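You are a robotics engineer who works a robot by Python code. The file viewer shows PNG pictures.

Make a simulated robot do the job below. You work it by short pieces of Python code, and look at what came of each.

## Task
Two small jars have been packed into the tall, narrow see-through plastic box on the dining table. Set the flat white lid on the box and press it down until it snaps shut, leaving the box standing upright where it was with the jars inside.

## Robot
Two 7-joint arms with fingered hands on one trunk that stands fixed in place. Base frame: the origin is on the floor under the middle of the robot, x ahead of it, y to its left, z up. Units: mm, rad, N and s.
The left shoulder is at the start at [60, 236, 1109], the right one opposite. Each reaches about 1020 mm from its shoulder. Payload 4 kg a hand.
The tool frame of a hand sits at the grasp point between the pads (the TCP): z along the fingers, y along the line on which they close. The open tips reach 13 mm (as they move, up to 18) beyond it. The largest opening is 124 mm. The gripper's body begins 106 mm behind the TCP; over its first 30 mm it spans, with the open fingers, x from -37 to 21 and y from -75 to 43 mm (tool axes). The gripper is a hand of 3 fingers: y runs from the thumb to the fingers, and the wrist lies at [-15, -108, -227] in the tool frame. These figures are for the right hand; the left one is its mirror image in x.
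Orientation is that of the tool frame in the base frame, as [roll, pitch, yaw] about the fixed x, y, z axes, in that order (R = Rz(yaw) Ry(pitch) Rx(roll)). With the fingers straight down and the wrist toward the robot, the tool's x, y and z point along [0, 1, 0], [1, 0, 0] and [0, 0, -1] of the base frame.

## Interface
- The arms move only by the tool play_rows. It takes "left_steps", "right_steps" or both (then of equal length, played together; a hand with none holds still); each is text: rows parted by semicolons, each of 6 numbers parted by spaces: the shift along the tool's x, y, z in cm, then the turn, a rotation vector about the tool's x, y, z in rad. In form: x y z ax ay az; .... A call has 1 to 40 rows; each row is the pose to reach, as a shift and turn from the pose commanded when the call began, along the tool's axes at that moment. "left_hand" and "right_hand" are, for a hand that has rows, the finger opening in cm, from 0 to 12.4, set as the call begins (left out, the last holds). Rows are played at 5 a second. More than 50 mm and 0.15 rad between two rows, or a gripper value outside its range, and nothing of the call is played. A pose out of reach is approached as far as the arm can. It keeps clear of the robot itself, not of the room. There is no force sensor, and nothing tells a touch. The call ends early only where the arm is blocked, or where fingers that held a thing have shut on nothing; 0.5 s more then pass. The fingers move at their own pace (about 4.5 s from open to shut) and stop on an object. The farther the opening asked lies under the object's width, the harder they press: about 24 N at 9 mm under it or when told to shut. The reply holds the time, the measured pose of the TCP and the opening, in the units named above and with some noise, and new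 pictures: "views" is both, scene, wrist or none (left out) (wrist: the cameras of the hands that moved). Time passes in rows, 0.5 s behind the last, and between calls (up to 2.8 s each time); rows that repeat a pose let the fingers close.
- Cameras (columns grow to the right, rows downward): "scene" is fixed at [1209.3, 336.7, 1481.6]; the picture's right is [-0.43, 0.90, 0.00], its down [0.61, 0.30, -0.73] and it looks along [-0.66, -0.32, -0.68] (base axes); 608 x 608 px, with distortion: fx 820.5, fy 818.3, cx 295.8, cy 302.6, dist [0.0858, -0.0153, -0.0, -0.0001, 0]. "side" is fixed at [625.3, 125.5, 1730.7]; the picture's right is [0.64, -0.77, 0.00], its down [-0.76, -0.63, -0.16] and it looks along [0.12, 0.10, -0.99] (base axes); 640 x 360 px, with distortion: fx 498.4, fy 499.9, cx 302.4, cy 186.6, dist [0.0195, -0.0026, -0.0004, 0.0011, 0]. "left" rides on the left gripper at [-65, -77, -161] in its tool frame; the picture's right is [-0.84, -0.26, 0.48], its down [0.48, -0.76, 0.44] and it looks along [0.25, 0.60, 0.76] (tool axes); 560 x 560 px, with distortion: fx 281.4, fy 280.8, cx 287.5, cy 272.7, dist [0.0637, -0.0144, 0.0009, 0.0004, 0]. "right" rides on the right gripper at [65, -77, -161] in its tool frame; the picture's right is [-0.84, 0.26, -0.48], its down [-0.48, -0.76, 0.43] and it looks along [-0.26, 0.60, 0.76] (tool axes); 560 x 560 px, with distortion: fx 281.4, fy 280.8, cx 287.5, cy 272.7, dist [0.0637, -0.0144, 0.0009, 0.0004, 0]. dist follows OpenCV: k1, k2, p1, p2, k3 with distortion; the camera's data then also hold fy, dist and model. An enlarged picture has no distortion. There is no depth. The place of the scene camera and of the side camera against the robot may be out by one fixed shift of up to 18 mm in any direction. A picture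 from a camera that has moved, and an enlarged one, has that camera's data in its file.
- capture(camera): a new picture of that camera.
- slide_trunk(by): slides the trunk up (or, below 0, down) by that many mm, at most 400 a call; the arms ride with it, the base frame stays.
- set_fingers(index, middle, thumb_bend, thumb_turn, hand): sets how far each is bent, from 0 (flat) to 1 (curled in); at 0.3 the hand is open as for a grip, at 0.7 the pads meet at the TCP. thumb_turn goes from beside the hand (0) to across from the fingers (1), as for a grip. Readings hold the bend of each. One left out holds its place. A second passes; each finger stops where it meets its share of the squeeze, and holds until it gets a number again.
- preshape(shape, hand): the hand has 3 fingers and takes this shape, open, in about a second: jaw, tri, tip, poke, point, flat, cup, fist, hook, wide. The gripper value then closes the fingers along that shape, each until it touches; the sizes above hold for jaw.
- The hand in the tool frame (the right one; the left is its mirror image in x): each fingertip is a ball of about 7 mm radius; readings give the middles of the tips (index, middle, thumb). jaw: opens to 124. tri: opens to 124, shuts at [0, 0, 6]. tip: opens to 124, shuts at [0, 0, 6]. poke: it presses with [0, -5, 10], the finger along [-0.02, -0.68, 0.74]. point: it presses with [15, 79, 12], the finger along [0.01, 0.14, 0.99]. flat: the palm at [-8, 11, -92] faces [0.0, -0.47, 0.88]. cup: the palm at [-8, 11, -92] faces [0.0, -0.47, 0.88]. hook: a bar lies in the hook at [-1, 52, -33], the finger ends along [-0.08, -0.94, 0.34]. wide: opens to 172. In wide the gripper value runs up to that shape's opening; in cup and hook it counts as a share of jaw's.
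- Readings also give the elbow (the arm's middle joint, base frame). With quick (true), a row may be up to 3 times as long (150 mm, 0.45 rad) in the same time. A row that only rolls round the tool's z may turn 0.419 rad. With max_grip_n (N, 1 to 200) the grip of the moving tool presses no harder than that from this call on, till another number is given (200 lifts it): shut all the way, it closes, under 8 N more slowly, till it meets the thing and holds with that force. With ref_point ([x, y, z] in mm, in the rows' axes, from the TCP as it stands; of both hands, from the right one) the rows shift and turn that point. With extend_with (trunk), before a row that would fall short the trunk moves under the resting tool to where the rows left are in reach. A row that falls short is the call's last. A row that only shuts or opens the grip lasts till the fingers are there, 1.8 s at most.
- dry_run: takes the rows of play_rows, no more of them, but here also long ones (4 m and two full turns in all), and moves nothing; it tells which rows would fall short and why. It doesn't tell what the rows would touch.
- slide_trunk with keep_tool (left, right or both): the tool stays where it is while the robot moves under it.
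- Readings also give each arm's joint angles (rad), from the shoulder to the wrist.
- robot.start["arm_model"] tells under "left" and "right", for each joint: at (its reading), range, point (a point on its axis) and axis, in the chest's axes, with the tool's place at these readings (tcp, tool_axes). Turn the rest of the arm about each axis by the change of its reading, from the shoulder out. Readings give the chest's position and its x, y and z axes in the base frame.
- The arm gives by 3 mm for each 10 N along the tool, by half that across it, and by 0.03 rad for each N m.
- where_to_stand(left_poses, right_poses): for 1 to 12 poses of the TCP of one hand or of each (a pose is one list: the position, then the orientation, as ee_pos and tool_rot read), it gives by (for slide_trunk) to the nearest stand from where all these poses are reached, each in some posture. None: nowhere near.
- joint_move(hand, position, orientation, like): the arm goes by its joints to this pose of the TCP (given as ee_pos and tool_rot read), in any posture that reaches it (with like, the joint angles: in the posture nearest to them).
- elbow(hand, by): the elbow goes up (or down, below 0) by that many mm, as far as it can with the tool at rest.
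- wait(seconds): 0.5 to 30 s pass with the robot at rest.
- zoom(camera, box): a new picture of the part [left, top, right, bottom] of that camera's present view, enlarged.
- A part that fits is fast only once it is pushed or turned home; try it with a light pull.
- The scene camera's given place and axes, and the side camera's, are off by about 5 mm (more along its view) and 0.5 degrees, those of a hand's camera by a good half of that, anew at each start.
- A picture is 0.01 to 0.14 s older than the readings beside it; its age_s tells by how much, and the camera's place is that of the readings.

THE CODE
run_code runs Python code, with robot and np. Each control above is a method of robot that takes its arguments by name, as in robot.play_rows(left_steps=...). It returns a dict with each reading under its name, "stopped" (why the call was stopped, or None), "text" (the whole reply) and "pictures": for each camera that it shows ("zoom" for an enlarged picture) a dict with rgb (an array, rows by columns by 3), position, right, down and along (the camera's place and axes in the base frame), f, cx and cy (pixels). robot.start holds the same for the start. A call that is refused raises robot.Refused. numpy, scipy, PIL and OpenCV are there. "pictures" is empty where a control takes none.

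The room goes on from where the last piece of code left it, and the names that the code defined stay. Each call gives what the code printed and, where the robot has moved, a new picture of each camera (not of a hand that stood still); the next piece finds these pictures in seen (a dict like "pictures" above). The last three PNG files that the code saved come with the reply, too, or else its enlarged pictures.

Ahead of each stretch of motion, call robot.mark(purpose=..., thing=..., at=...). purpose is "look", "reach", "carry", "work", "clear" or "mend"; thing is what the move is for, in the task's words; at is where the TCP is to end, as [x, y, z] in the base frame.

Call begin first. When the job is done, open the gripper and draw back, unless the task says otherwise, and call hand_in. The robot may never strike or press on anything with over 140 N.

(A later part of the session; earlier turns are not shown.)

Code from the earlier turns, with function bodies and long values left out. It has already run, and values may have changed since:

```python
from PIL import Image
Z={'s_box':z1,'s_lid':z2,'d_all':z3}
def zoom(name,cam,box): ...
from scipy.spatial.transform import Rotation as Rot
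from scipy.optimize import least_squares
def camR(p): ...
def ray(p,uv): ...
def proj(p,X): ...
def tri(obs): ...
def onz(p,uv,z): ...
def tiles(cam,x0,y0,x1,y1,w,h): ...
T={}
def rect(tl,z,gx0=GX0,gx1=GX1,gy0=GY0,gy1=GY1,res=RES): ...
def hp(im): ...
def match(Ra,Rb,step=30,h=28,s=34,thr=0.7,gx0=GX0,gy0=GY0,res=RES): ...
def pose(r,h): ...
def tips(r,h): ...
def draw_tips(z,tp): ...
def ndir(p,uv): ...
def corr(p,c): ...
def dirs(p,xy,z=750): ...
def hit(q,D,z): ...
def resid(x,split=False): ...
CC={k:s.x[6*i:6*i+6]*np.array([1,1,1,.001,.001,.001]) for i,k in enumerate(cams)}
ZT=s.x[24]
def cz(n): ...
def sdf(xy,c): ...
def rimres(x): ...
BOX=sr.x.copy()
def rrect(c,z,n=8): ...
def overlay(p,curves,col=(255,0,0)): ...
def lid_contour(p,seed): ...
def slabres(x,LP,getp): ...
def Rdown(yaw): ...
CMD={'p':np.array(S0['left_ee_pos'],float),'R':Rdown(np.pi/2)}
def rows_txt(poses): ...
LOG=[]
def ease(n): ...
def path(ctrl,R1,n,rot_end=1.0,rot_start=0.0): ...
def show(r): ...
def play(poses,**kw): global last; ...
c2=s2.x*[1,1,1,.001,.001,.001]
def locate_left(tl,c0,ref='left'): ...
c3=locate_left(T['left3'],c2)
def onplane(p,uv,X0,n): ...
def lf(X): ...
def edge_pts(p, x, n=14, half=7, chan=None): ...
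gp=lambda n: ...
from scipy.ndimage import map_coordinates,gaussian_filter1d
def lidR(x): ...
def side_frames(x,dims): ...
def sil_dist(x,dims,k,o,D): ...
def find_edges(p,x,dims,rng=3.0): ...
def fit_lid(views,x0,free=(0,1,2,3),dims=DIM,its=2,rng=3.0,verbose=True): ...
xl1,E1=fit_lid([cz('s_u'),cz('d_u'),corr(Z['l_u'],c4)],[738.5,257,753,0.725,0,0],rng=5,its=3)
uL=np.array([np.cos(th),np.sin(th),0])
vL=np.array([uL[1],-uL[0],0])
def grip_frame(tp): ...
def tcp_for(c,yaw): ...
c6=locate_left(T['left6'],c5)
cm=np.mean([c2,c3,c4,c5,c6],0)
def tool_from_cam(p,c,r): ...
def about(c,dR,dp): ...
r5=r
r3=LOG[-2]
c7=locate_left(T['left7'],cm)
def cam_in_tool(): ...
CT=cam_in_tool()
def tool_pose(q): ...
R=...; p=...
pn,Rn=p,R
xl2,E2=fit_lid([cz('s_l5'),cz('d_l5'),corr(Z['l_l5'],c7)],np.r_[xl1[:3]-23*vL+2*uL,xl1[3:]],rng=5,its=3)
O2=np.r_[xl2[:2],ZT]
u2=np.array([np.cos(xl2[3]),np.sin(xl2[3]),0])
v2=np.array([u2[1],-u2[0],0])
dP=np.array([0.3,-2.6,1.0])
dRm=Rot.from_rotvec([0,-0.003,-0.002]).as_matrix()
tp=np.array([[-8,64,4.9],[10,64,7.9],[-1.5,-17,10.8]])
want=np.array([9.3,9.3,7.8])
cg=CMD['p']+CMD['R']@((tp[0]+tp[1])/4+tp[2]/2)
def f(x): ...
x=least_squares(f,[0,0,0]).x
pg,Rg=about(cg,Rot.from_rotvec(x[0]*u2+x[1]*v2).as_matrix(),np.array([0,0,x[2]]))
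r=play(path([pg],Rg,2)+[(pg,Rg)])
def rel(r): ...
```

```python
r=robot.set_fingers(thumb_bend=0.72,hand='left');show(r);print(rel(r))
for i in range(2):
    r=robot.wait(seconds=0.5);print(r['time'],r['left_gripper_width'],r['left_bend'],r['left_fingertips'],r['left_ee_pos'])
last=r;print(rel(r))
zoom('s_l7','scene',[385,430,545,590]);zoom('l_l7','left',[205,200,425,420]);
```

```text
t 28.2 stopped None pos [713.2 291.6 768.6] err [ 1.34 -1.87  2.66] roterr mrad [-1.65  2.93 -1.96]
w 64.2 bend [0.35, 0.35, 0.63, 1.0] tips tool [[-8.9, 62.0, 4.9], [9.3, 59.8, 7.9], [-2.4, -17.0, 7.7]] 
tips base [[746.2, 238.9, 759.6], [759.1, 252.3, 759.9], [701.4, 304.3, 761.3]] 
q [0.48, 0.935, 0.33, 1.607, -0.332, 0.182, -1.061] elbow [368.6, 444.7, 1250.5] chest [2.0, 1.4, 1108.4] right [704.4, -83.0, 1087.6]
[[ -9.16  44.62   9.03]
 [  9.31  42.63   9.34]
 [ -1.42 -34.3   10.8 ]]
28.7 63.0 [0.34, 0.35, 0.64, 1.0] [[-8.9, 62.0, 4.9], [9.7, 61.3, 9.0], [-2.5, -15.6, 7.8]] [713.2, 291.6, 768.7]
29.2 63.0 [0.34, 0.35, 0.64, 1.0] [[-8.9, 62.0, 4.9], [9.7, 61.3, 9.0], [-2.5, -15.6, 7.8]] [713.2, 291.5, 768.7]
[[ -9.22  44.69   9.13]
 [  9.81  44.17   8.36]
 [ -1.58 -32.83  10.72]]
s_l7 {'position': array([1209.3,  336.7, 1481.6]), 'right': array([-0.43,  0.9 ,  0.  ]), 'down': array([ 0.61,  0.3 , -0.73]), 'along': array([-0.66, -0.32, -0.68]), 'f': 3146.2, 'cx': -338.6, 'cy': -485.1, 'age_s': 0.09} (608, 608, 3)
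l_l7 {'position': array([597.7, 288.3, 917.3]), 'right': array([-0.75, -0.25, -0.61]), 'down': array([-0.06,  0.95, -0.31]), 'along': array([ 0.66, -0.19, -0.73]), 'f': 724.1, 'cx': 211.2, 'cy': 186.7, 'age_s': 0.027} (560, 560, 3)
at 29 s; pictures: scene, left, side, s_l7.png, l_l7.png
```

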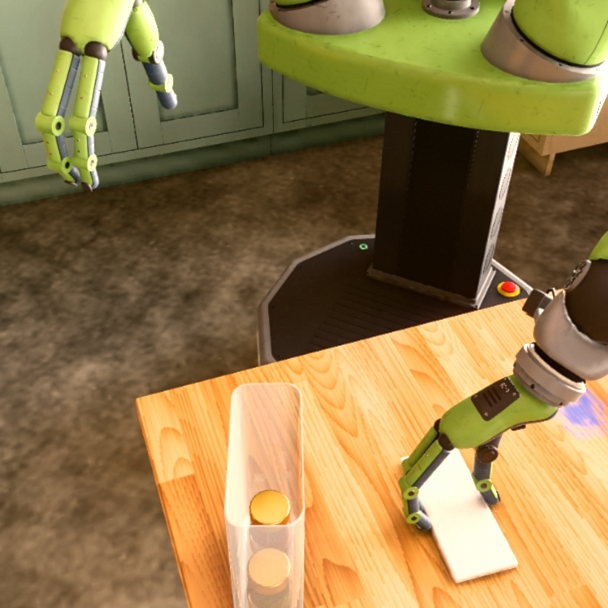

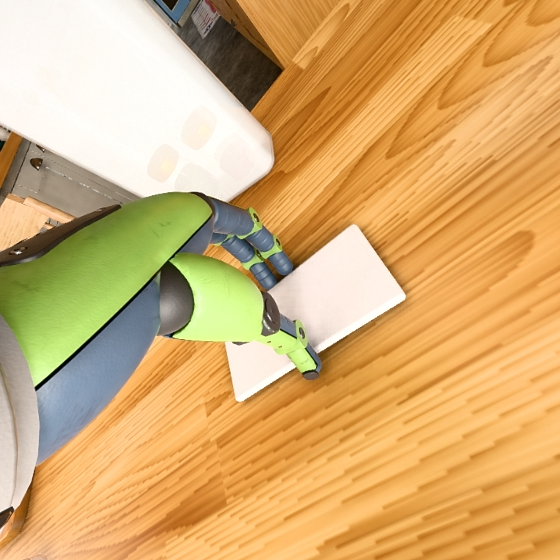

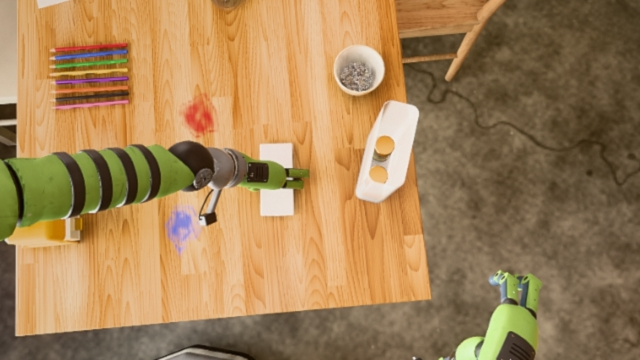

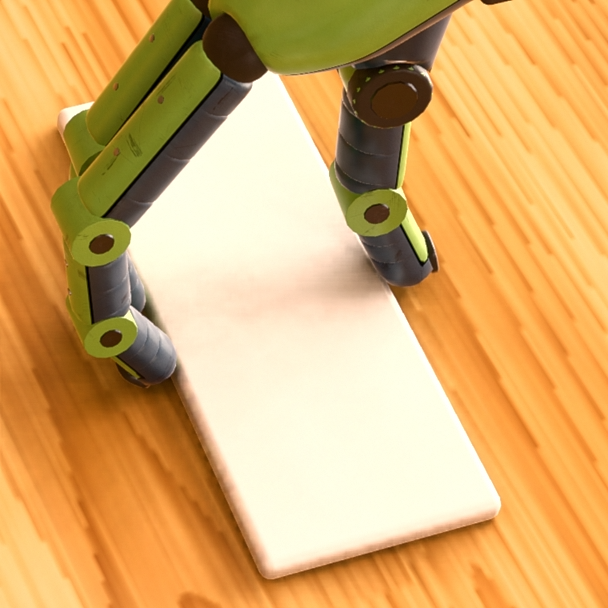

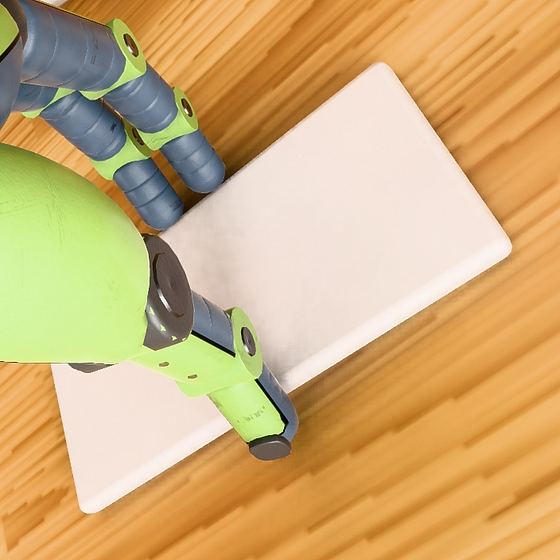

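```python
tp_loaded=np.array(r['left_fingertips'])
r=robot.set_fingers(thumb_bend=0.58,hand='left');show(r);print(rel(r))
tp=np.array(r['left_fingertips'])
cf=CMD['p']+CMD['R']@((tp[0]+tp[1])/2)
pg,Rg=about(cf,Rot.from_rotvec(np.radians(-2.8)*u2).as_matrix(),np.zeros(3))
print('height change',((pg+tp@Rg.T)-(CMD['p']+tp@CMD['R'].T))[:,2])
if r['left_gripper_width']>68:
    robot.mark(purpose='mend',thing='flat white lid',at=pg.round(1).tolist())
    r=play(path([pg],Rg,3));print(rel(r))
zoom('s_l8','scene',[385,430,545,590]);
```

```text
t 30.0 stopped None pos [713.1 291.5 768.2] err [ 1.24 -1.97  2.26] roterr mrad [-1.65  2.93 -1.96]
w 74.8 bend [0.35, 0.35, 0.56, 1.0] tips tool [[-8.9, 62.0, 4.9], [9.7, 61.3, 9.0], [-1.8, -27.2, 7.9]] 
tips base [[746.1, 238.8, 759.2], [760.4, 251.5, 758.4], [695.3, 312.5, 761.3]] 
q [0.48, 0.935, 0.33, 1.607, -0.332, 0.182, -1.061] elbow [368.6, 444.7, 1250.5] chest [2.0, 1.4, 1108.3] right [704.5, -83.1, 1087.5]
[[ -9.3   44.63   8.63]
 [  9.74  44.1    7.86]
 [ -0.82 -44.48  10.74]]
height change [ 0.01 -0.01 -4.34]
t 31.3 stopped None pos [712.5 292.7 764.8] err [ 0.89 -1.06  1.87] roterr mrad [ 2.89 -0.35 -2.52]
w 72.5 bend [0.35, 0.35, 0.59, 1.0] tips tool [[-8.9, 62.0, 4.9], [10.2, 61.4, 6.6], [-0.9, -24.8, 7.5]] 
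tips base [[745.8, 239.8, 758.7], [760.1, 252.3, 760.4], [697.1, 312.1, 757.1]] 
q [0.55, 0.949, 0.398, 1.625, -0.34, 0.15, -1.101] elbow [360.9, 461.3, 1241.0] chest [1.9, 1.5, 1108.4] right [704.4, -83.0, 1087.5]
[[ -8.98  43.68   8.12]
 [ 10.12  43.29   9.88]
 [  0.33 -43.01   6.61]]
s_l8 {'position': array([1209.3,  336.7, 1481.6]), 'right': array([-0.43,  0.9 ,  0.  ]), 'down': array([ 0.61,  0.3 , -0.73]), 'along': array([-0.66, -0.32, -0.68]), 'f': 3146.2, 'cx': -338.6, 'cy': -485.1, 'age_s': 0.114} (608, 608, 3)
at 31 s; pictures: scene, left, side, s_l8.png
```

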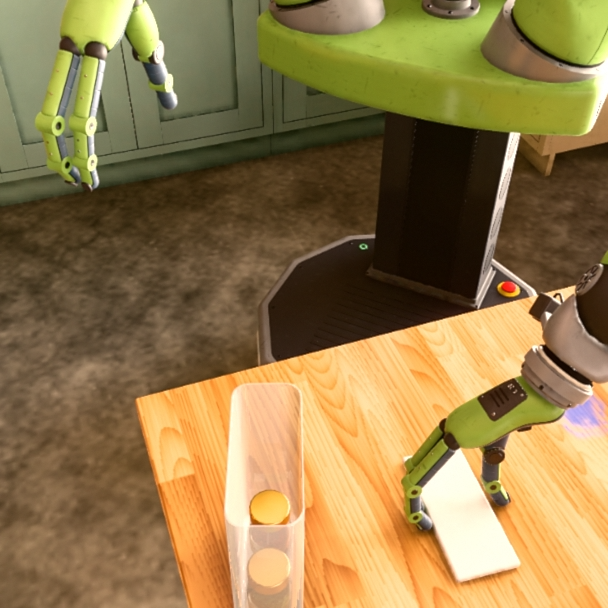

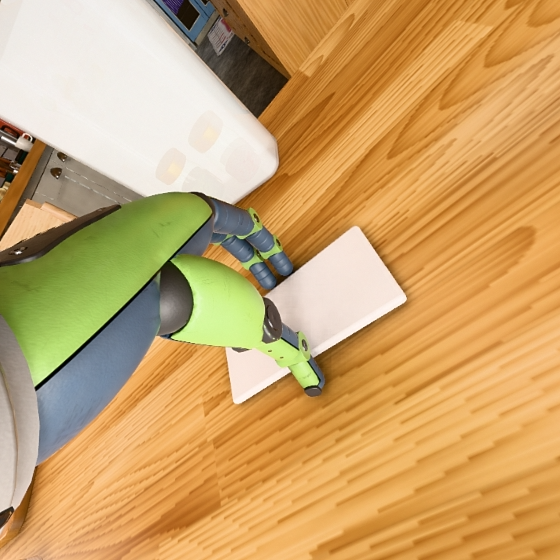

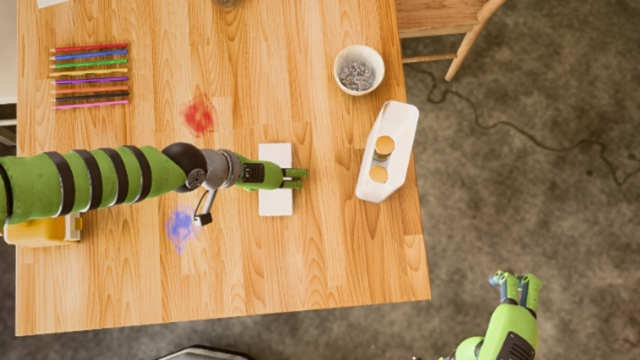

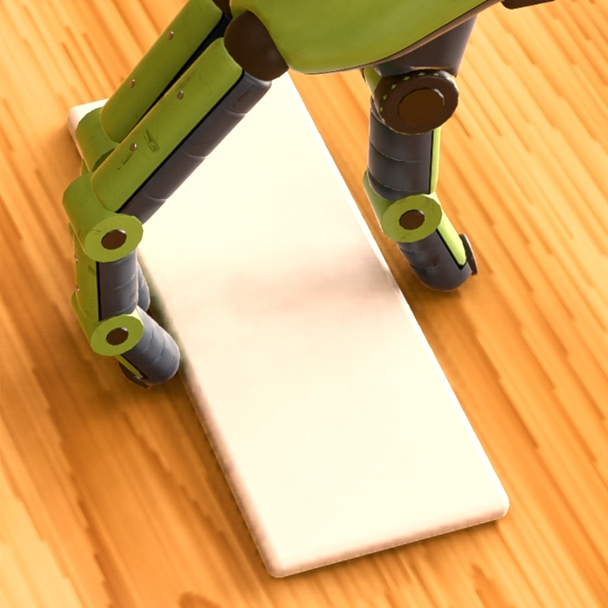

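```python
r=robot.set_fingers(thumb_bend=0.72,hand='left');show(r);print(rel(r))
r=robot.wait(seconds=0.6);show(r)
last=r;print(rel(r))
zoom('s_l9','scene',[385,430,545,590]);zoom('l_l9','left',[205,200,425,420]);
```

```text
t 32.2 stopped None pos [712.5 292.7 764.8] err [ 0.89 -1.06  1.87] roterr mrad [ 1.61  1.2  -2.52]
w 65.6 bend [0.34, 0.35, 0.64, 1.0] tips tool [[-8.9, 62.0, 4.9], [10.2, 61.4, 6.6], [-2.1, -18.0, 8.4]] 
tips base [[745.8, 239.7, 758.7], [760.1, 252.3, 760.4], [700.7, 306.2, 756.1]] 
q [0.55, 0.949, 0.398, 1.625, -0.34, 0.15, -1.101] elbow [360.9, 461.3, 1241.0] chest [1.9, 1.5, 1108.3] right [704.4, -83.0, 1087.5]
[[ -8.99  43.68   8.13]
 [ 10.11  43.29   9.86]
 [ -0.78 -36.22   5.54]]
t 32.8 stopped None pos [712.5 292.7 764.8] err [ 0.89 -1.06  1.87] roterr mrad [ 1.61  1.2  -2.52]
w 65.6 bend [0.34, 0.35, 0.64, 1.0] tips tool [[-8.9, 62.0, 4.9], [10.2, 61.4, 6.6], [-2.1, -18.0, 8.4]] 
tips base [[745.8, 239.7, 758.7], [760.1, 252.3, 760.4], [700.7, 306.2, 756.1]] 
q [0.55, 0.949, 0.398, 1.625, -0.34, 0.15, -1.101] elbow [360.9, 461.3, 1241.0] chest [1.9, 1.5, 1108.3] right [704.4, -83.0, 1087.5]
[[ -8.99  43.68   8.13]
 [ 10.11  43.29   9.86]
 [ -0.78 -36.22   5.54]]
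s_l9 {'position': array([1209.3,  336.7, 1481.6]), 'right': array([-0.43,  0.9 ,  0.  ]), 'down': array([ 0.61,  0.3 , -0.73]), 'along': array([-0.66, -0.32, -0.68]), 'f': 3146.2, 'cx': -338.6, 'cy': -485.1, 'age_s': 0.071} (608, 608, 3)
l_l9 {'position': array([591.6, 293.5, 910.9]), 'right': array([-0.73, -0.27, -0.63]), 'down': array([-0.05,  0.94, -0.35]), 'along': array([ 0.68, -0.22, -0.7 ]), 'f': 724.1, 'cx': 211.2, 'cy': 186.7, 'age_s': 0.042} (560, 560, 3)
at 33 s; pictures: scene, left, side, s_l9.png, l_l9.png
```

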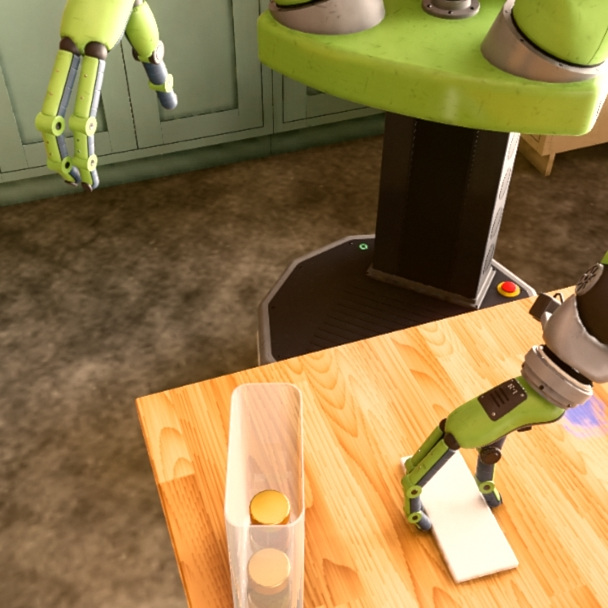

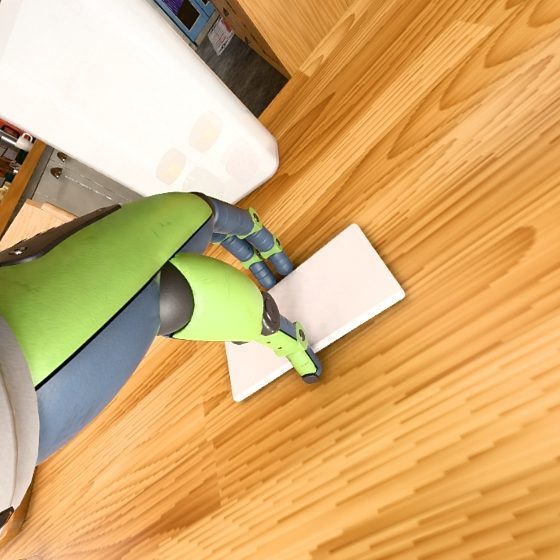

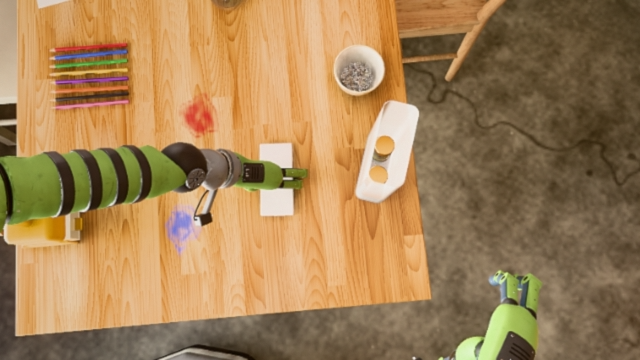

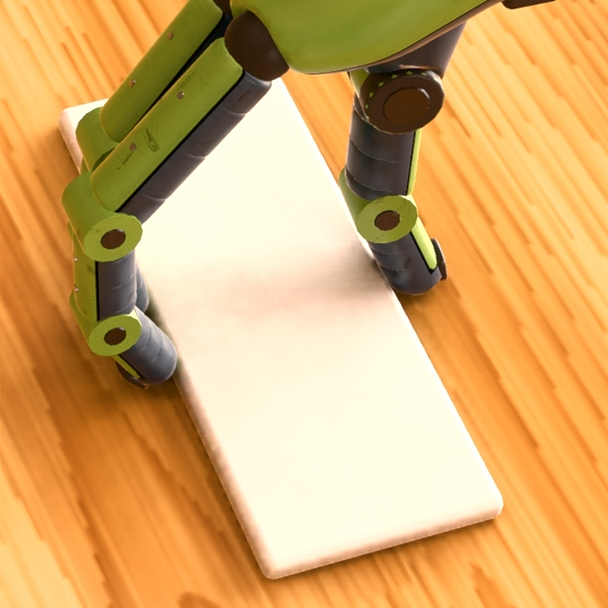

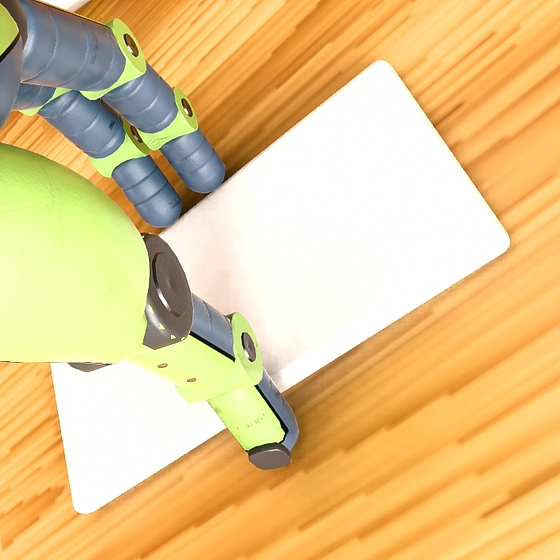

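```python
robot.mark(purpose='carry',thing='flat white lid',at=[864,158,967])
r=play(path([CMD['p']+[0,0,20]],CMD['R'],5))
zoom('s_m1','scene',[385,430,545,590]);zoom('l_m1','left',[205,200,425,420]);zoom('d_m1','side',[190,130,368,230]);
```

```text
t 34.3 stopped None pos [711.7 292.8 784.6] err [ 0.09 -0.96  1.67] roterr mrad [-0.03 -1.45 -1.06]
w 65.5 bend [0.34, 0.34, 0.64, 1.0] tips tool [[-8.9, 62.0, 4.9], [10.2, 61.4, 6.6], [-2.1, -18.0, 8.4]] 
tips base [[745.0, 239.9, 778.6], [759.4, 252.5, 780.4], [699.9, 306.3, 775.8]] 
q [0.543, 0.915, 0.403, 1.639, -0.332, 0.168, -1.089] elbow [354.5, 463.5, 1250.3] chest [2.0, 1.5, 1108.3] right [704.4, -82.9, 1087.5]
s_m1 {'position': array([1209.3,  336.7, 1481.6]), 'right': array([-0.43,  0.9 ,  0.  ]), 'down': array([ 0.61,  0.3 , -0.73]), 'along': array([-0.66, -0.32, -0.68]), 'f': 3146.2, 'cx': -338.6, 'cy': -485.1, 'age_s': 0.112} (608, 608, 3)
l_m1 {'position': array([590.9, 293.6, 929.5]), 'right': array([-0.73, -0.27, -0.63]), 'down': array([-0.05,  0.94, -0.35]), 'along': array([ 0.68, -0.22, -0.7 ]), 'f': 724.1, 'cx': 211.2, 'cy': 186.7, 'age_s': 0.016} (560, 560, 3)
d_m1 {'position': array([ 625.3,  125.5, 1730.7]), 'right': array([ 0.64, -0.77,  0.  ]), 'down': array([-0.76, -0.63, -0.16]), 'along': array([ 0.12,  0.1 , -0.99]), 'f': 1791.3, 'cx': 404.1, 'cy': 202.7, 'age_s': 0.092} (358, 640, 3)
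at 34 s; pictures: scene, left, side, s_m1.png, l_m1.png, d_m1.png
```

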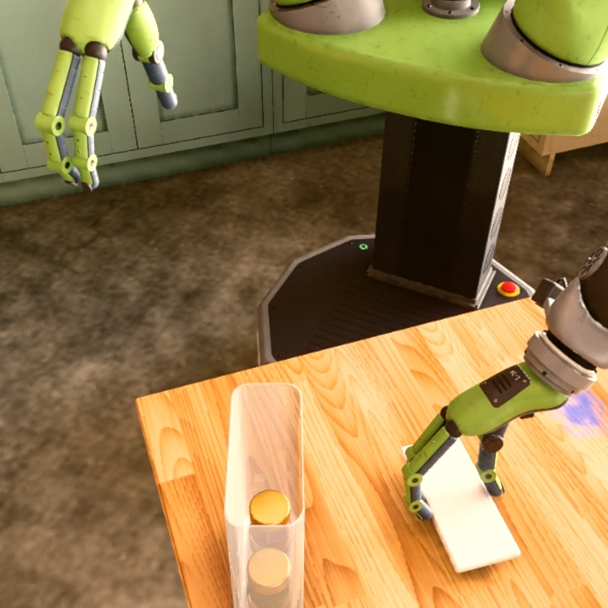

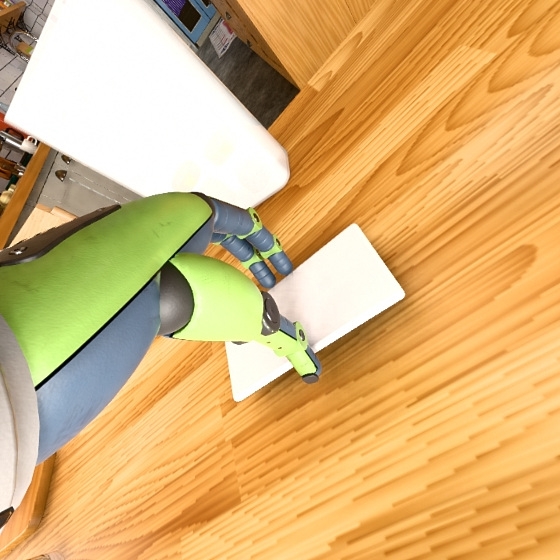

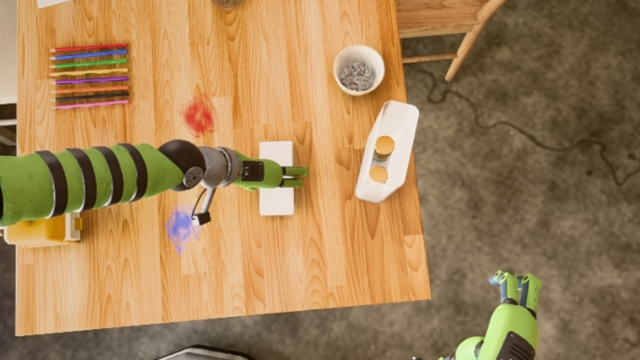

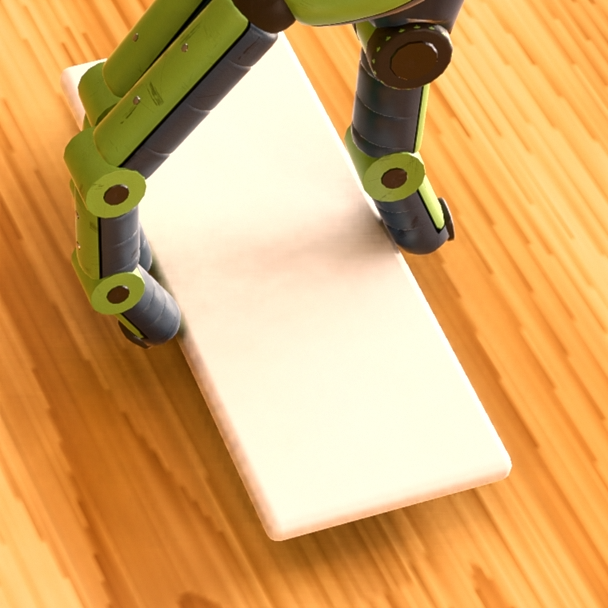

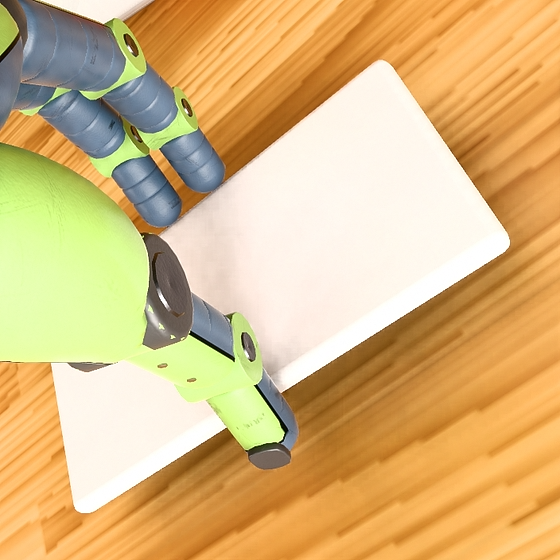

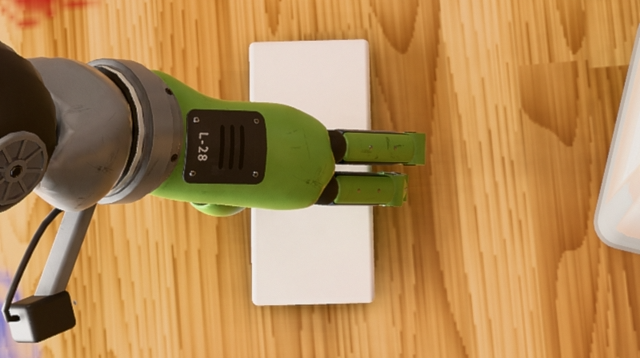

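```python
T['left8']=tiles('left',200,120,560,560,230,230)
c8=locate_left(T['left8'],cm)
lm=corr(Z['l_m1'],c8)
x0=np.r_[xl2[:3]+3*v2+[0,0,20],np.radians(41.5),0,0]
xa,_=fit_lid([cz('s_m1'),cz('d_m1'),lm],x0,rng=5,its=3)
xb,_=fit_lid([cz('s_m1'),cz('d_m1'),lm],xa,free=range(6))
prevv=dict(lm);prevv['rgb']=Z['l_l9']['rgb']
fit_lid([lm],xa,free=(0,1,2,3));fit_lid([prevv],xa,free=(0,1,2,3))
def set_inhand(x):
    global lc_t,lR_t
    lc_t=CMD['R'].T@(x[:3]-CMD['p']);lR_t=CMD['R'].T@lidR(x)
def tcp_for_lid(c,yaw):
    R=Rot.from_euler('z',yaw).as_matrix()@lR_t.T;return np.array(c,float)-R@lc_t,R
set_inhand(xa);print(lc_t)
ph,Rh=tcp_for_lid([BOX[0],BOX[1],BOX[6]+4+22],BOX[2])
p0_=CMD['p']
ps=path([p0_+[0,0,190],p0_+[10,-10,275],ph+[-25,22,45],ph],Rh,20,rot_start=0.1,rot_end=0.92)
for p,R in ps:
    c=p+R@lc_t;Rl=R@lR_t;ol=rrect([c[0],c[1],np.arctan2(Rl[1,0],Rl[0,0]),73,50,2],c[2])
    ol=np.vstack([np.linspace(ol[i],ol[(i+1)%len(ol)],8) for i in range(len(ol))])
    print(c.round(0),round(sdf(ol[:,:2],BOX[:6]).min()),round(np.linalg.norm(p+R@[15,-108,-227]-[62,236,1108])),end=' | ')
print(robot.dry_run(left_steps=rows_txt(ps))['text'])
```

```text
n 89 corr [-0.54  0.61 -2.2  -5.75 -1.79  4.6 ] res 0.058318887091942884
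lid [726.38 274.86 771.18] [41.74  0.    0.  ] [[(0, 37, 0.13), (2, 65, 0.0), (3, 33, -0.04)], [(0, 37, -0.2), (1, 37, 0.25), (2, 51, 0.13), (3, 64, 0.08)], [(0, 30, -0.06), (1, 37, -0.38), (2, 77, -0.04), (3, 41, 0.04)]]
lid [726.37 274.87 771.23] [41.73  0.07  0.16] [[(0, 37, 0.04), (2, 65, 0.01), (3, 33, -0.05)], [(0, 37, -0.16), (1, 37, 0.29), (2, 51, 0.13), (3, 64, 0.12)], [(0, 31, 0.05), (1, 37, -0.34), (2, 77, -0.0), (3, 41, 0.01)]]
lid [726.81 274.94 770.82] [41.8  0.   0. ] [[(0, 31, -0.07), (1, 37, -0.04), (2, 77, 0.04), (3, 41, 0.09)]]
lid [726.72 275.03 771.06] [41.81  0.    0.  ] [[(0, 31, -0.05), (1, 37, -0.0), (2, 77, 0.04), (3, 41, 0.04)]]
[-2.75 23.9  11.6 ]
[726. 275. 774.] 105 582 | [726. 275. 782.] 105 581 | [726. 275. 795.] 105 579 | [727. 275. 812.] 105 577 | [727. 274. 833.] 105 578 | [727. 273. 857.] 104 579 | [729. 271. 883.] 102 582 | [731. 268. 910.] 98 588 | [737. 262. 938.] 91 597 | [745. 254. 965.] 79 610 | [759. 241. 988.] 62 628 | [ 777.  225. 1003.] 39 649 | [ 797.  207. 1010.] 14 670 | [ 816.  189. 1010.] -10 689 | [ 833.  174. 1006.] -30 706 | [ 848.  161. 1000.] -11 720 | [859. 151. 992.] -4 730 | [867. 144. 985.] 0 737 | [871. 140. 979.] 2 740 | [873. 139. 976.] 3 741 | every row is in reach
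left fingertips at the last pose, as now bent (base frame): [[882.0, 100.0, 984.0], [899.0, 108.0, 984.0], [856.0, 176.0, 981.0]]
at 34 s; pictures: scene, side, 192_zoom.png, 193_zoom.png, 194_zoom.png
```

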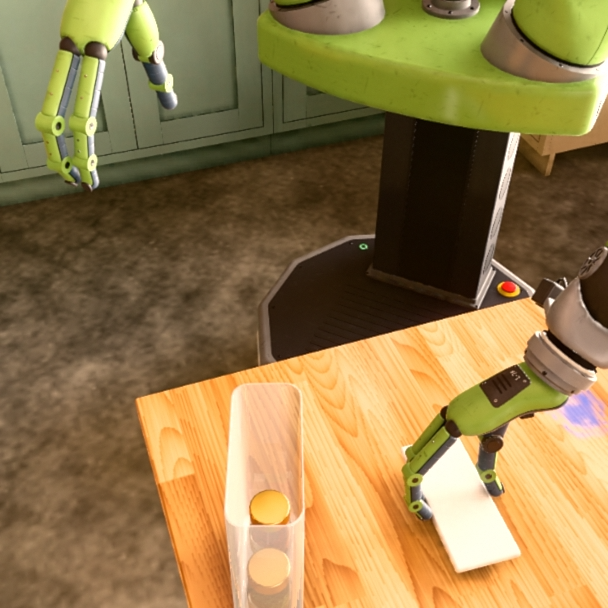

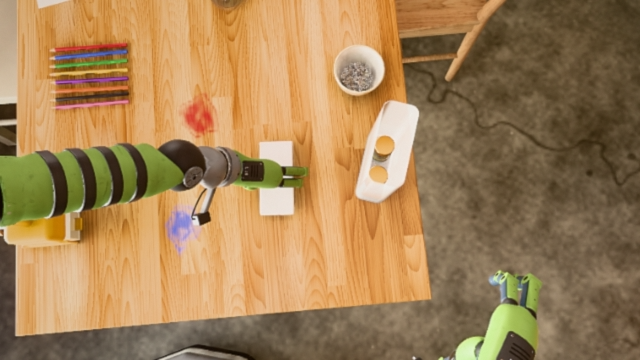

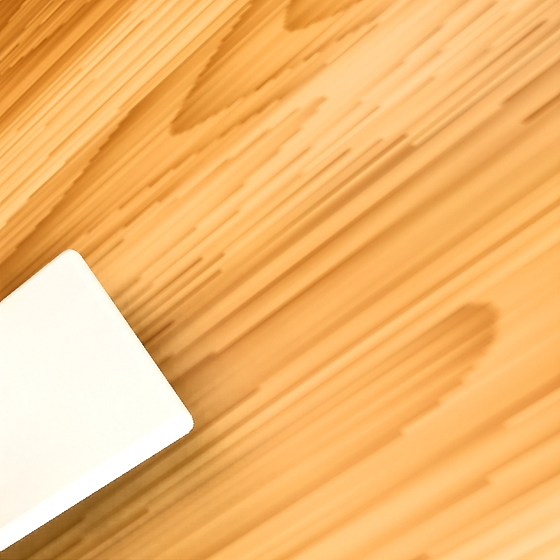

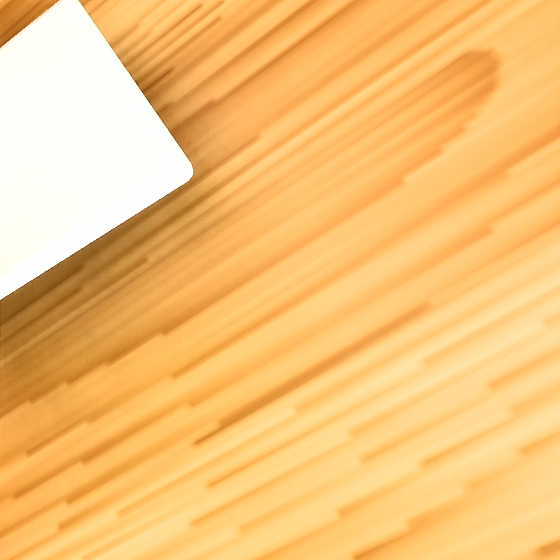

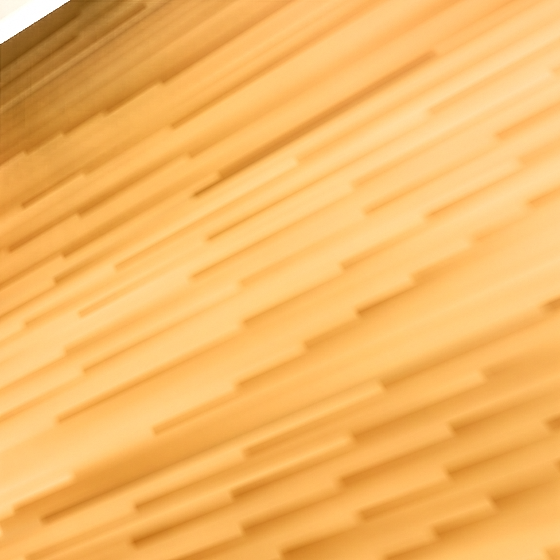

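```python
ph,Rh=tcp_for_lid([BOX[0],BOX[1],BOX[6]+4+18],BOX[2])
ps=path([p0_+[0,0,185],p0_+[10,-10,268],ph+[-25,22,42],ph],Rh,20,rot_start=0.1,rot_end=0.92)
robot.mark(purpose='carry',thing='flat white lid',at=(ph-[0,0,18]).round(1).tolist())
r=play(ps)
zoom('s_o','scene',[165,345,365,545]);zoom('l_o','left',[205,200,425,420]);zoom('d_o','side',[290,80,503,200]);zoom('r_o','right',[35,90,165,220])
Image.fromarray(np.hstack([Z['l_o']['rgb'],Z['r_o']['rgb']])).save('a.png');Image.fromarray(Z['s_o']['rgb']).save('b.png');Image.fromarray(Z['d_o']['rgb']).save('c.png')
```

```text
t 38.7 stopped None pos [863.8 159.1 984.6] err [ 0.29 -1.78  0.38] roterr mrad [3.18 0.22 0.89]
w 65.5 bend [0.34, 0.34, 0.64, 1.0] tips tool [[-8.9, 62.0, 4.9], [9.4, 62.0, 7.4], [-2.1, -18.0, 8.4]] 
tips base [[881.9, 99.3, 978.4], [898.8, 106.8, 979.2], [856.0, 175.3, 975.9]] 
q [0.154, 1.098, 0.524, 0.785, -0.337, 0.922, -1.126] elbow [429.1, 323.5, 1235.2] chest [2.5, 1.0, 1108.3] right [704.5, -83.5, 1087.5]
s_o {'position': array([1209.3,  336.7, 1481.6]), 'right': array([-0.43,  0.9 ,  0.  ]), 'down': array([ 0.61,  0.3 , -0.73]), 'along': array([-0.66, -0.32, -0.68]), 'f': 2499.4, 'cx': 397.3, 'cy': -128.2, 'age_s': 0.067} (608, 608, 3)
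l_o {'position': array([ 749. ,  189.8, 1131.7]), 'right': array([-0.78, -0.07, -0.63]), 'down': array([ 0.2 ,  0.92, -0.35]), 'along': array([ 0.6 , -0.39, -0.7 ]), 'f': 724.1, 'cx': 211.2, 'cy': 186.7, 'age_s': 0.038} (560, 560, 3)
d_o {'position': array([ 625.3,  125.5, 1730.7]), 'right': array([ 0.64, -0.77,  0.  ]), 'down': array([-0.76, -0.63, -0.16]), 'along': array([ 0.12,  0.1 , -0.99]), 'f': 1493.6, 'cx': 39.1, 'cy': 318.1, 'age_s': 0.113} (358, 640, 3)
r_o {'position': array([ 629.7,  -19.3, 1251. ]), 'right': array([ 0.26, -0.84,  0.48]), 'down': array([-0.76, -0.48, -0.43]), 'along': array([ 0.6 , -0.26, -0.76]), 'f': 1242.3, 'cx': 1078.7, 'cy': 785.1, 'age_s': 0.04} (560, 560, 3)
at 39 s; pictures: scene, left, side, a.png, b.png, c.png
```

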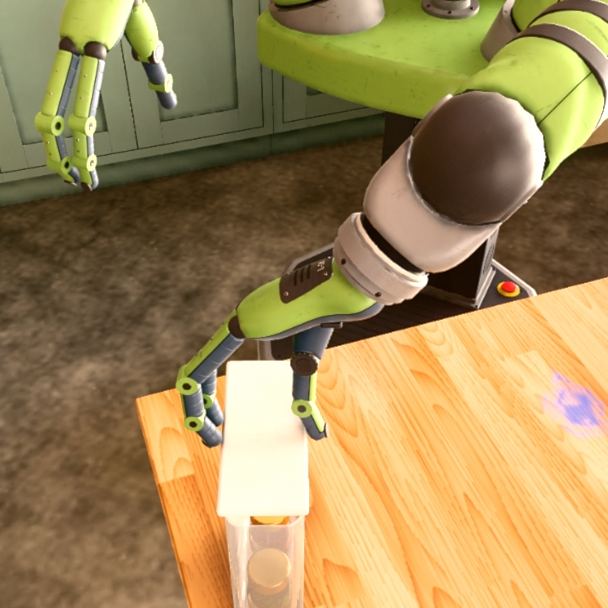

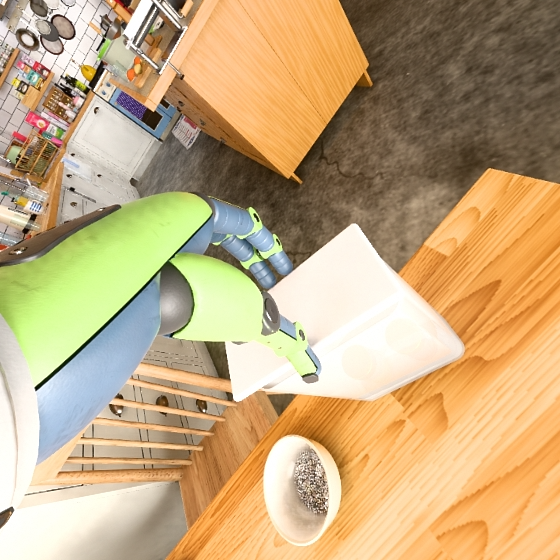

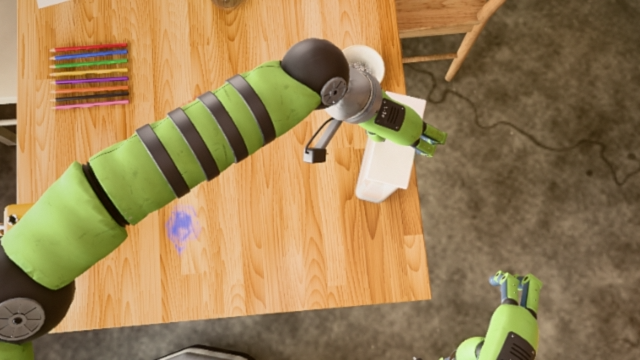

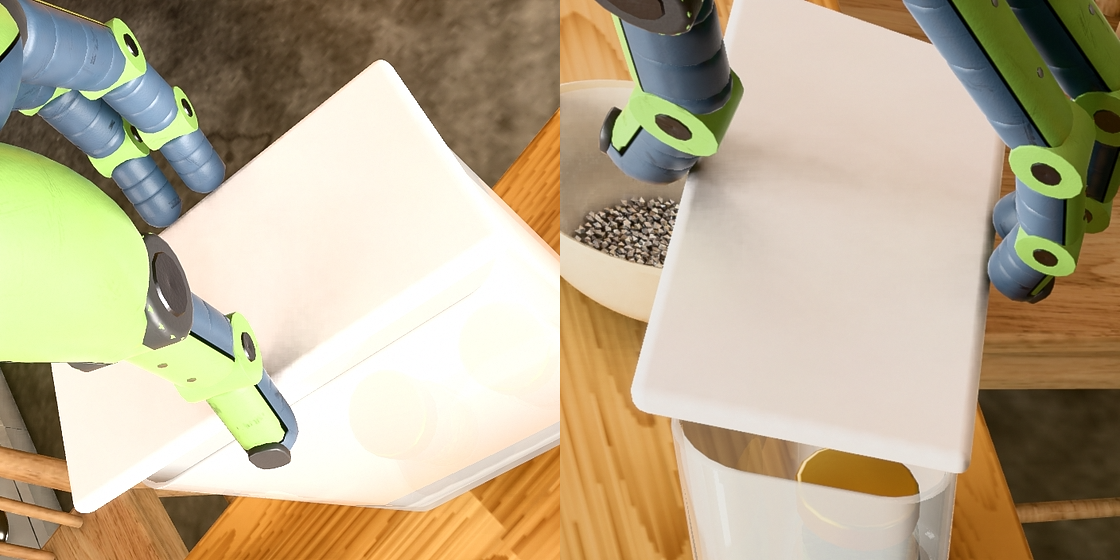

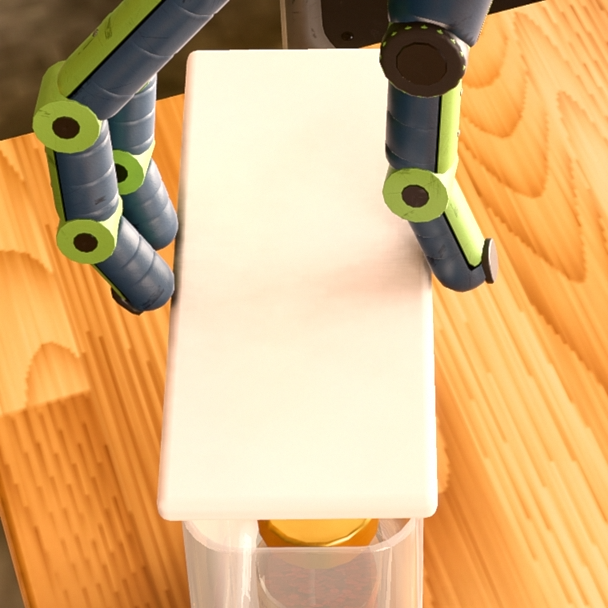

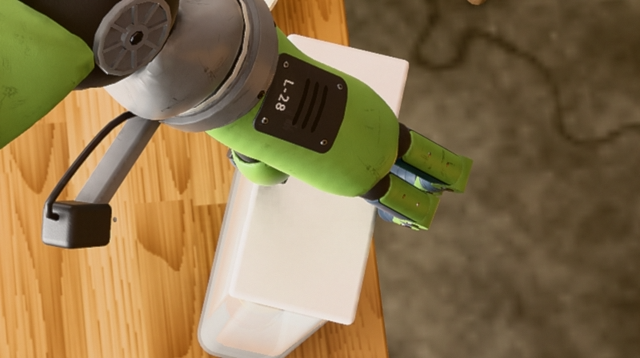

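```python
def find_edges(p,x,dims,rng=3.0):
    im=p['rgb'].astype(float);Bl=im[...,2];out=[];o=np.array(p['position']);hh,r=dims[2:]
    for k,(n,t,h,l,w) in enumerate(side_frames(x,dims)):
        pts=[]
        for s in np.arange(-l+5,l-5,1.0):
            X=x[:3]+n*h+t*s;d=(X-o)/np.linalg.norm(X-o);N=np.cross(d,t);N/=np.linalg.norm(N);N*=np.sign(N@n)
            X=x[:3]+n*(h-r)+t*s+w*(hh-r)*np.sign(N@w)+r*N
            e=np.linspace(-rng,rng,121);uv=proj(p,X+np.outer(e,N))
            if uv.min()<1 or uv[:,0].max()>im.shape[1]-2 or uv[:,1].max()>im.shape[0]-2: continue
            f=map_coordinates(Bl,uv.T[::-1],order=1)
            ci=im[int(uv[0,1]),int(uv[0,0])];col=im[int(uv[-1,1]),int(uv[-1,0])]
            if f[0]<130 or ci[0]<ci[2]-5 or ci[0]<ci[1]-5 or col[0]<col[1] or col[2]>col[0]: continue
            g=-gaussian_filter1d(f,2,order=1);i=int(np.argmax(g))
            if 4<i<116 and f[max(i-10,0)]-f[min(i+10,120)]>28: pts.append(uv[i])
        if len(pts)>=4: out.append((k,o,np.array([ray(p,u)[1] for u in pts]),np.array(pts)))
    return out
T['left9']=tiles('left',250,180,560,560,160,160);c9=locate_left(T['left9'],cm)
T['right9']=tiles('right',0,180,210,470,150,150);cr9=locate_left(T['right9'],CC['right'],'right')
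print('right cam moved',corr(T['right9'][0],cr9)['position']-cz('r_box')['position'])
VO=[cz('s_o'),cz('d_o'),corr(Z['l_o'],c9),corr(Z['r_o'],cr9)]
xo,_=fit_lid(VO,[BOX[0],BOX[1],BOX[6]+21,BOX[2],0,0],rng=4,its=3)
xo,_=fit_lid(VO,xo,free=range(6))
xo2,_=fit_lid([VO[0],VO[1],VO[3]],xo,free=range(6))
print('box',BOX[[0,1,6]],np.degrees(BOX[2]))
def lidcurves(x):
    return [x[:3]+rrect([0,0,0,73.1,33.1,3],z)@lidR(x).T for z in (0,)]
ims=[]
for v in VO:
    a=dict(v);a['rgb']=overlay(v,[rrect(BOX[:6],BOX[6])]);ims.append(overlay(a,lidcurves(xo),(0,0,255)))
Image.fromarray(np.hstack(ims[2:])).save('a.png');Image.fromarray(ims[0]).save('b.png');Image.fromarray(ims[1]).save('c.png')
```

```text
n 115 corr [ 1.75  2.7  -3.66 -4.46  0.67  2.64] res 0.07433251816792108
n 128 corr [ 1.97  0.99 -1.89  6.26  5.2   4.94] res 0.08059265733242604
right cam moved [ 3.13 -1.11  0.96]
lid [873.12 138.92 972.88] [26.48  0.    0.  ] [[(0, 39, -0.17), (1, 49, 0.42), (2, 63, -0.08), (3, 112, -0.04)], [(0, 57, 0.13), (1, 21, -0.38), (3, 80, -0.33)], [(0, 45, -0.37), (1, 52, -0.0), (2, 28, 0.12), (3, 60, -0.37)], [(0, 22, 0.29), (1, 50, -1.38), (2, 70, -1.08), (3, 83, 1.04)]]
lid [873.2  138.92 973.  ] [26.48  1.33  0.35] [[(0, 39, -0.27), (1, 49, 0.2), (2, 64, -0.03), (3, 113, -0.07)], [(0, 57, 0.19), (1, 22, -0.24), (3, 81, -0.3)], [(0, 45, -0.3), (1, 52, 0.1), (2, 29, 0.31), (3, 62, -0.17)], [(0, 23, 0.49), (1, 51, -0.89), (2, 67, -1.27), (3, 80, 1.02)]]
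lid [873.35 138.93 973.46] [26.51  1.05  0.37] [[(0, 39, -0.18), (1, 49, -0.02), (2, 65, -0.03), (3, 108, -0.2)], [(0, 57, -0.11), (1, 21, 0.04), (3, 79, -0.45)], [(0, 21, 0.06), (1, 51, -0.52), (2, 65, -1.26), (3, 80, 0.93)]]
box [872.69 138.72 950.47] 26.256455876013476
at 39 s; pictures: a.png, b.png, c.png
```

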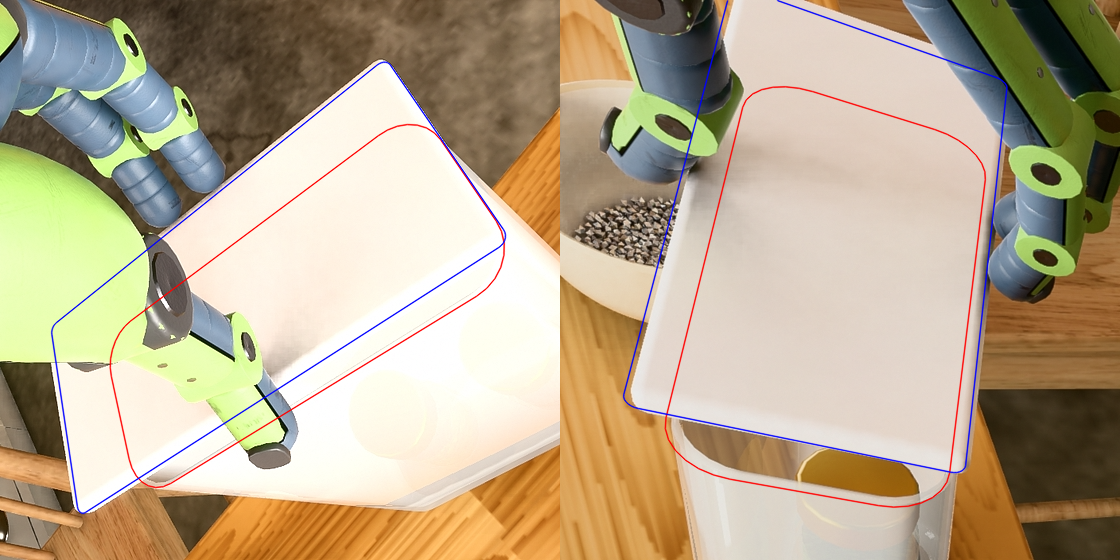

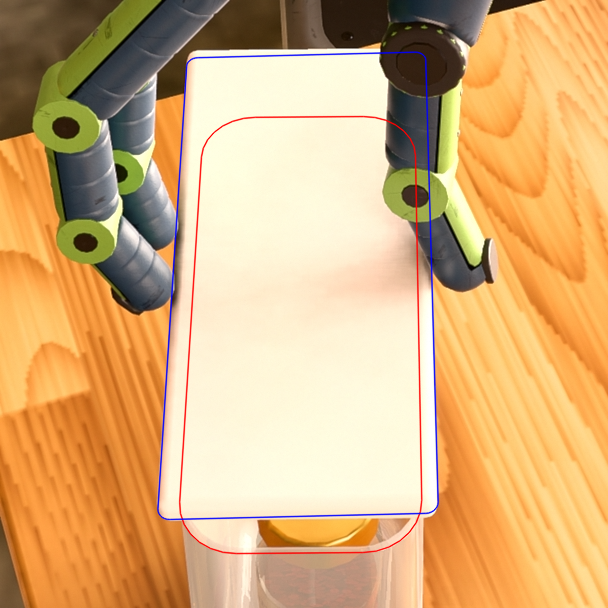

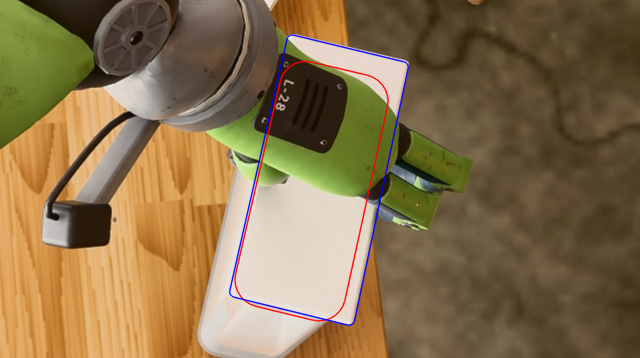

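```python
xo3,_=fit_lid(VO[:3],xo,free=range(6))
xo4,_=fit_lid(VO[:3],np.r_[xo[:4],0,0])
set_inhand(xo4)
pp,Rp=tcp_for_lid([BOX[0],BOX[1],BOX[6]+4-0.3],BOX[2]);print(pp-CMD['p'])
robot.mark(purpose='carry',thing='flat white lid',at=pp.round(1).tolist())
r=play(path([pp],Rp,6))
def four(tag):
    zoom('s_'+tag,'scene',[165,360,365,560]);zoom('l_'+tag,'left',[205,200,425,420]);zoom('d_'+tag,'side',[290,80,503,200]);zoom('r_'+tag,'right',[35,90,165,220])
    Image.fromarray(np.hstack([Z['l_'+tag]['rgb'],Z['r_'+tag]['rgb']])).save('a.png');Image.fromarray(Z['s_'+tag]['rgb']).save('b.png');Image.fromarray(Z['d_'+tag]['rgb']).save('c.png')
def zoom(name,cam,box):
    z=robot.zoom(camera=cam,box=box)['pictures']['zoom'];Z[name]=z;Image.fromarray(z['rgb']).save(name+'.png');return z
T['left10']=tiles('left',250,180,560,560,160,160);c10=locate_left(T['left10'],c9)
four('p')
xp,_=fit_lid([cz('s_p'),cz('d_p'),corr(Z['l_p'],c10)],[BOX[0],BOX[1],BOX[6]+4,BOX[2],0,0],rng=4,its=3)
fit_lid([cz('s_p'),cz('d_p')],xp);
```

```text
lid [872.98 139.05 972.96] [26.32  0.69  0.31] [[(0, 39, -0.21), (1, 49, 0.11), (2, 63, -0.17), (3, 116, 0.13)], [(0, 57, 0.33), (1, 20, -0.37), (3, 80, -0.08)], [(0, 45, -0.21), (1, 51, -0.08), (2, 29, 0.12), (3, 62, -0.12)]]
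lid [872.9  139.02 972.85] [26.34  0.    0.  ] [[(0, 39, -0.07), (1, 49, 0.32), (2, 64, -0.18), (3, 116, 0.14)], [(0, 57, 0.3), (1, 20, -0.51), (3, 80, -0.1)], [(0, 45, -0.25), (1, 53, -0.17), (2, 28, 0.07), (3, 60, -0.13)]]
[ -0.18  -0.29 -18.68]
t 40.2 stopped None pos [865.1 159.2 968.8] err [ 1.77 -1.4   3.26] roterr mrad [ 2.2  -2.42  1.94]
w 65.6 bend [0.34, 0.34, 0.64, 1.0] tips tool [[-8.9, 62.0, 4.9], [9.4, 62.0, 7.4], [-2.1, -18.0, 8.4]] 
tips base [[883.2, 99.3, 962.7], [900.1, 106.9, 963.6], [857.3, 175.4, 960.1]] 
q [0.166, 1.11, 0.522, 0.808, -0.337, 0.888, -1.134] elbow [427.6, 325.1, 1232.3] chest [2.2, 1.0, 1108.4] right [704.3, -83.4, 1087.6]
n 114 corr [ -3.12  -0.04  -1.25  -1.85 -11.77   3.43] res 0.08081138349695038
lid [873.23 138.84 956.76] [26.41  0.    0.  ] [[(0, 50, -0.0), (1, 49, -0.16), (2, 63, -0.08), (3, 109, -0.04)], [(0, 57, -0.29), (1, 13, 0.0), (3, 83, -0.17)], [(0, 48, -0.0), (1, 55, -1.25), (2, 23, -1.38), (3, 63, 0.83)]]
lid [873.06 138.81 956.39] [26.37  0.    0.  ] [[(0, 50, -0.04), (1, 49, -0.04), (2, 63, -0.12), (3, 113, -0.0)], [(0, 57, -0.03), (1, 13, -0.26), (3, 83, -0.04)]]
at 40 s; pictures: scene, left, side, a.png, b.png, c.png
```

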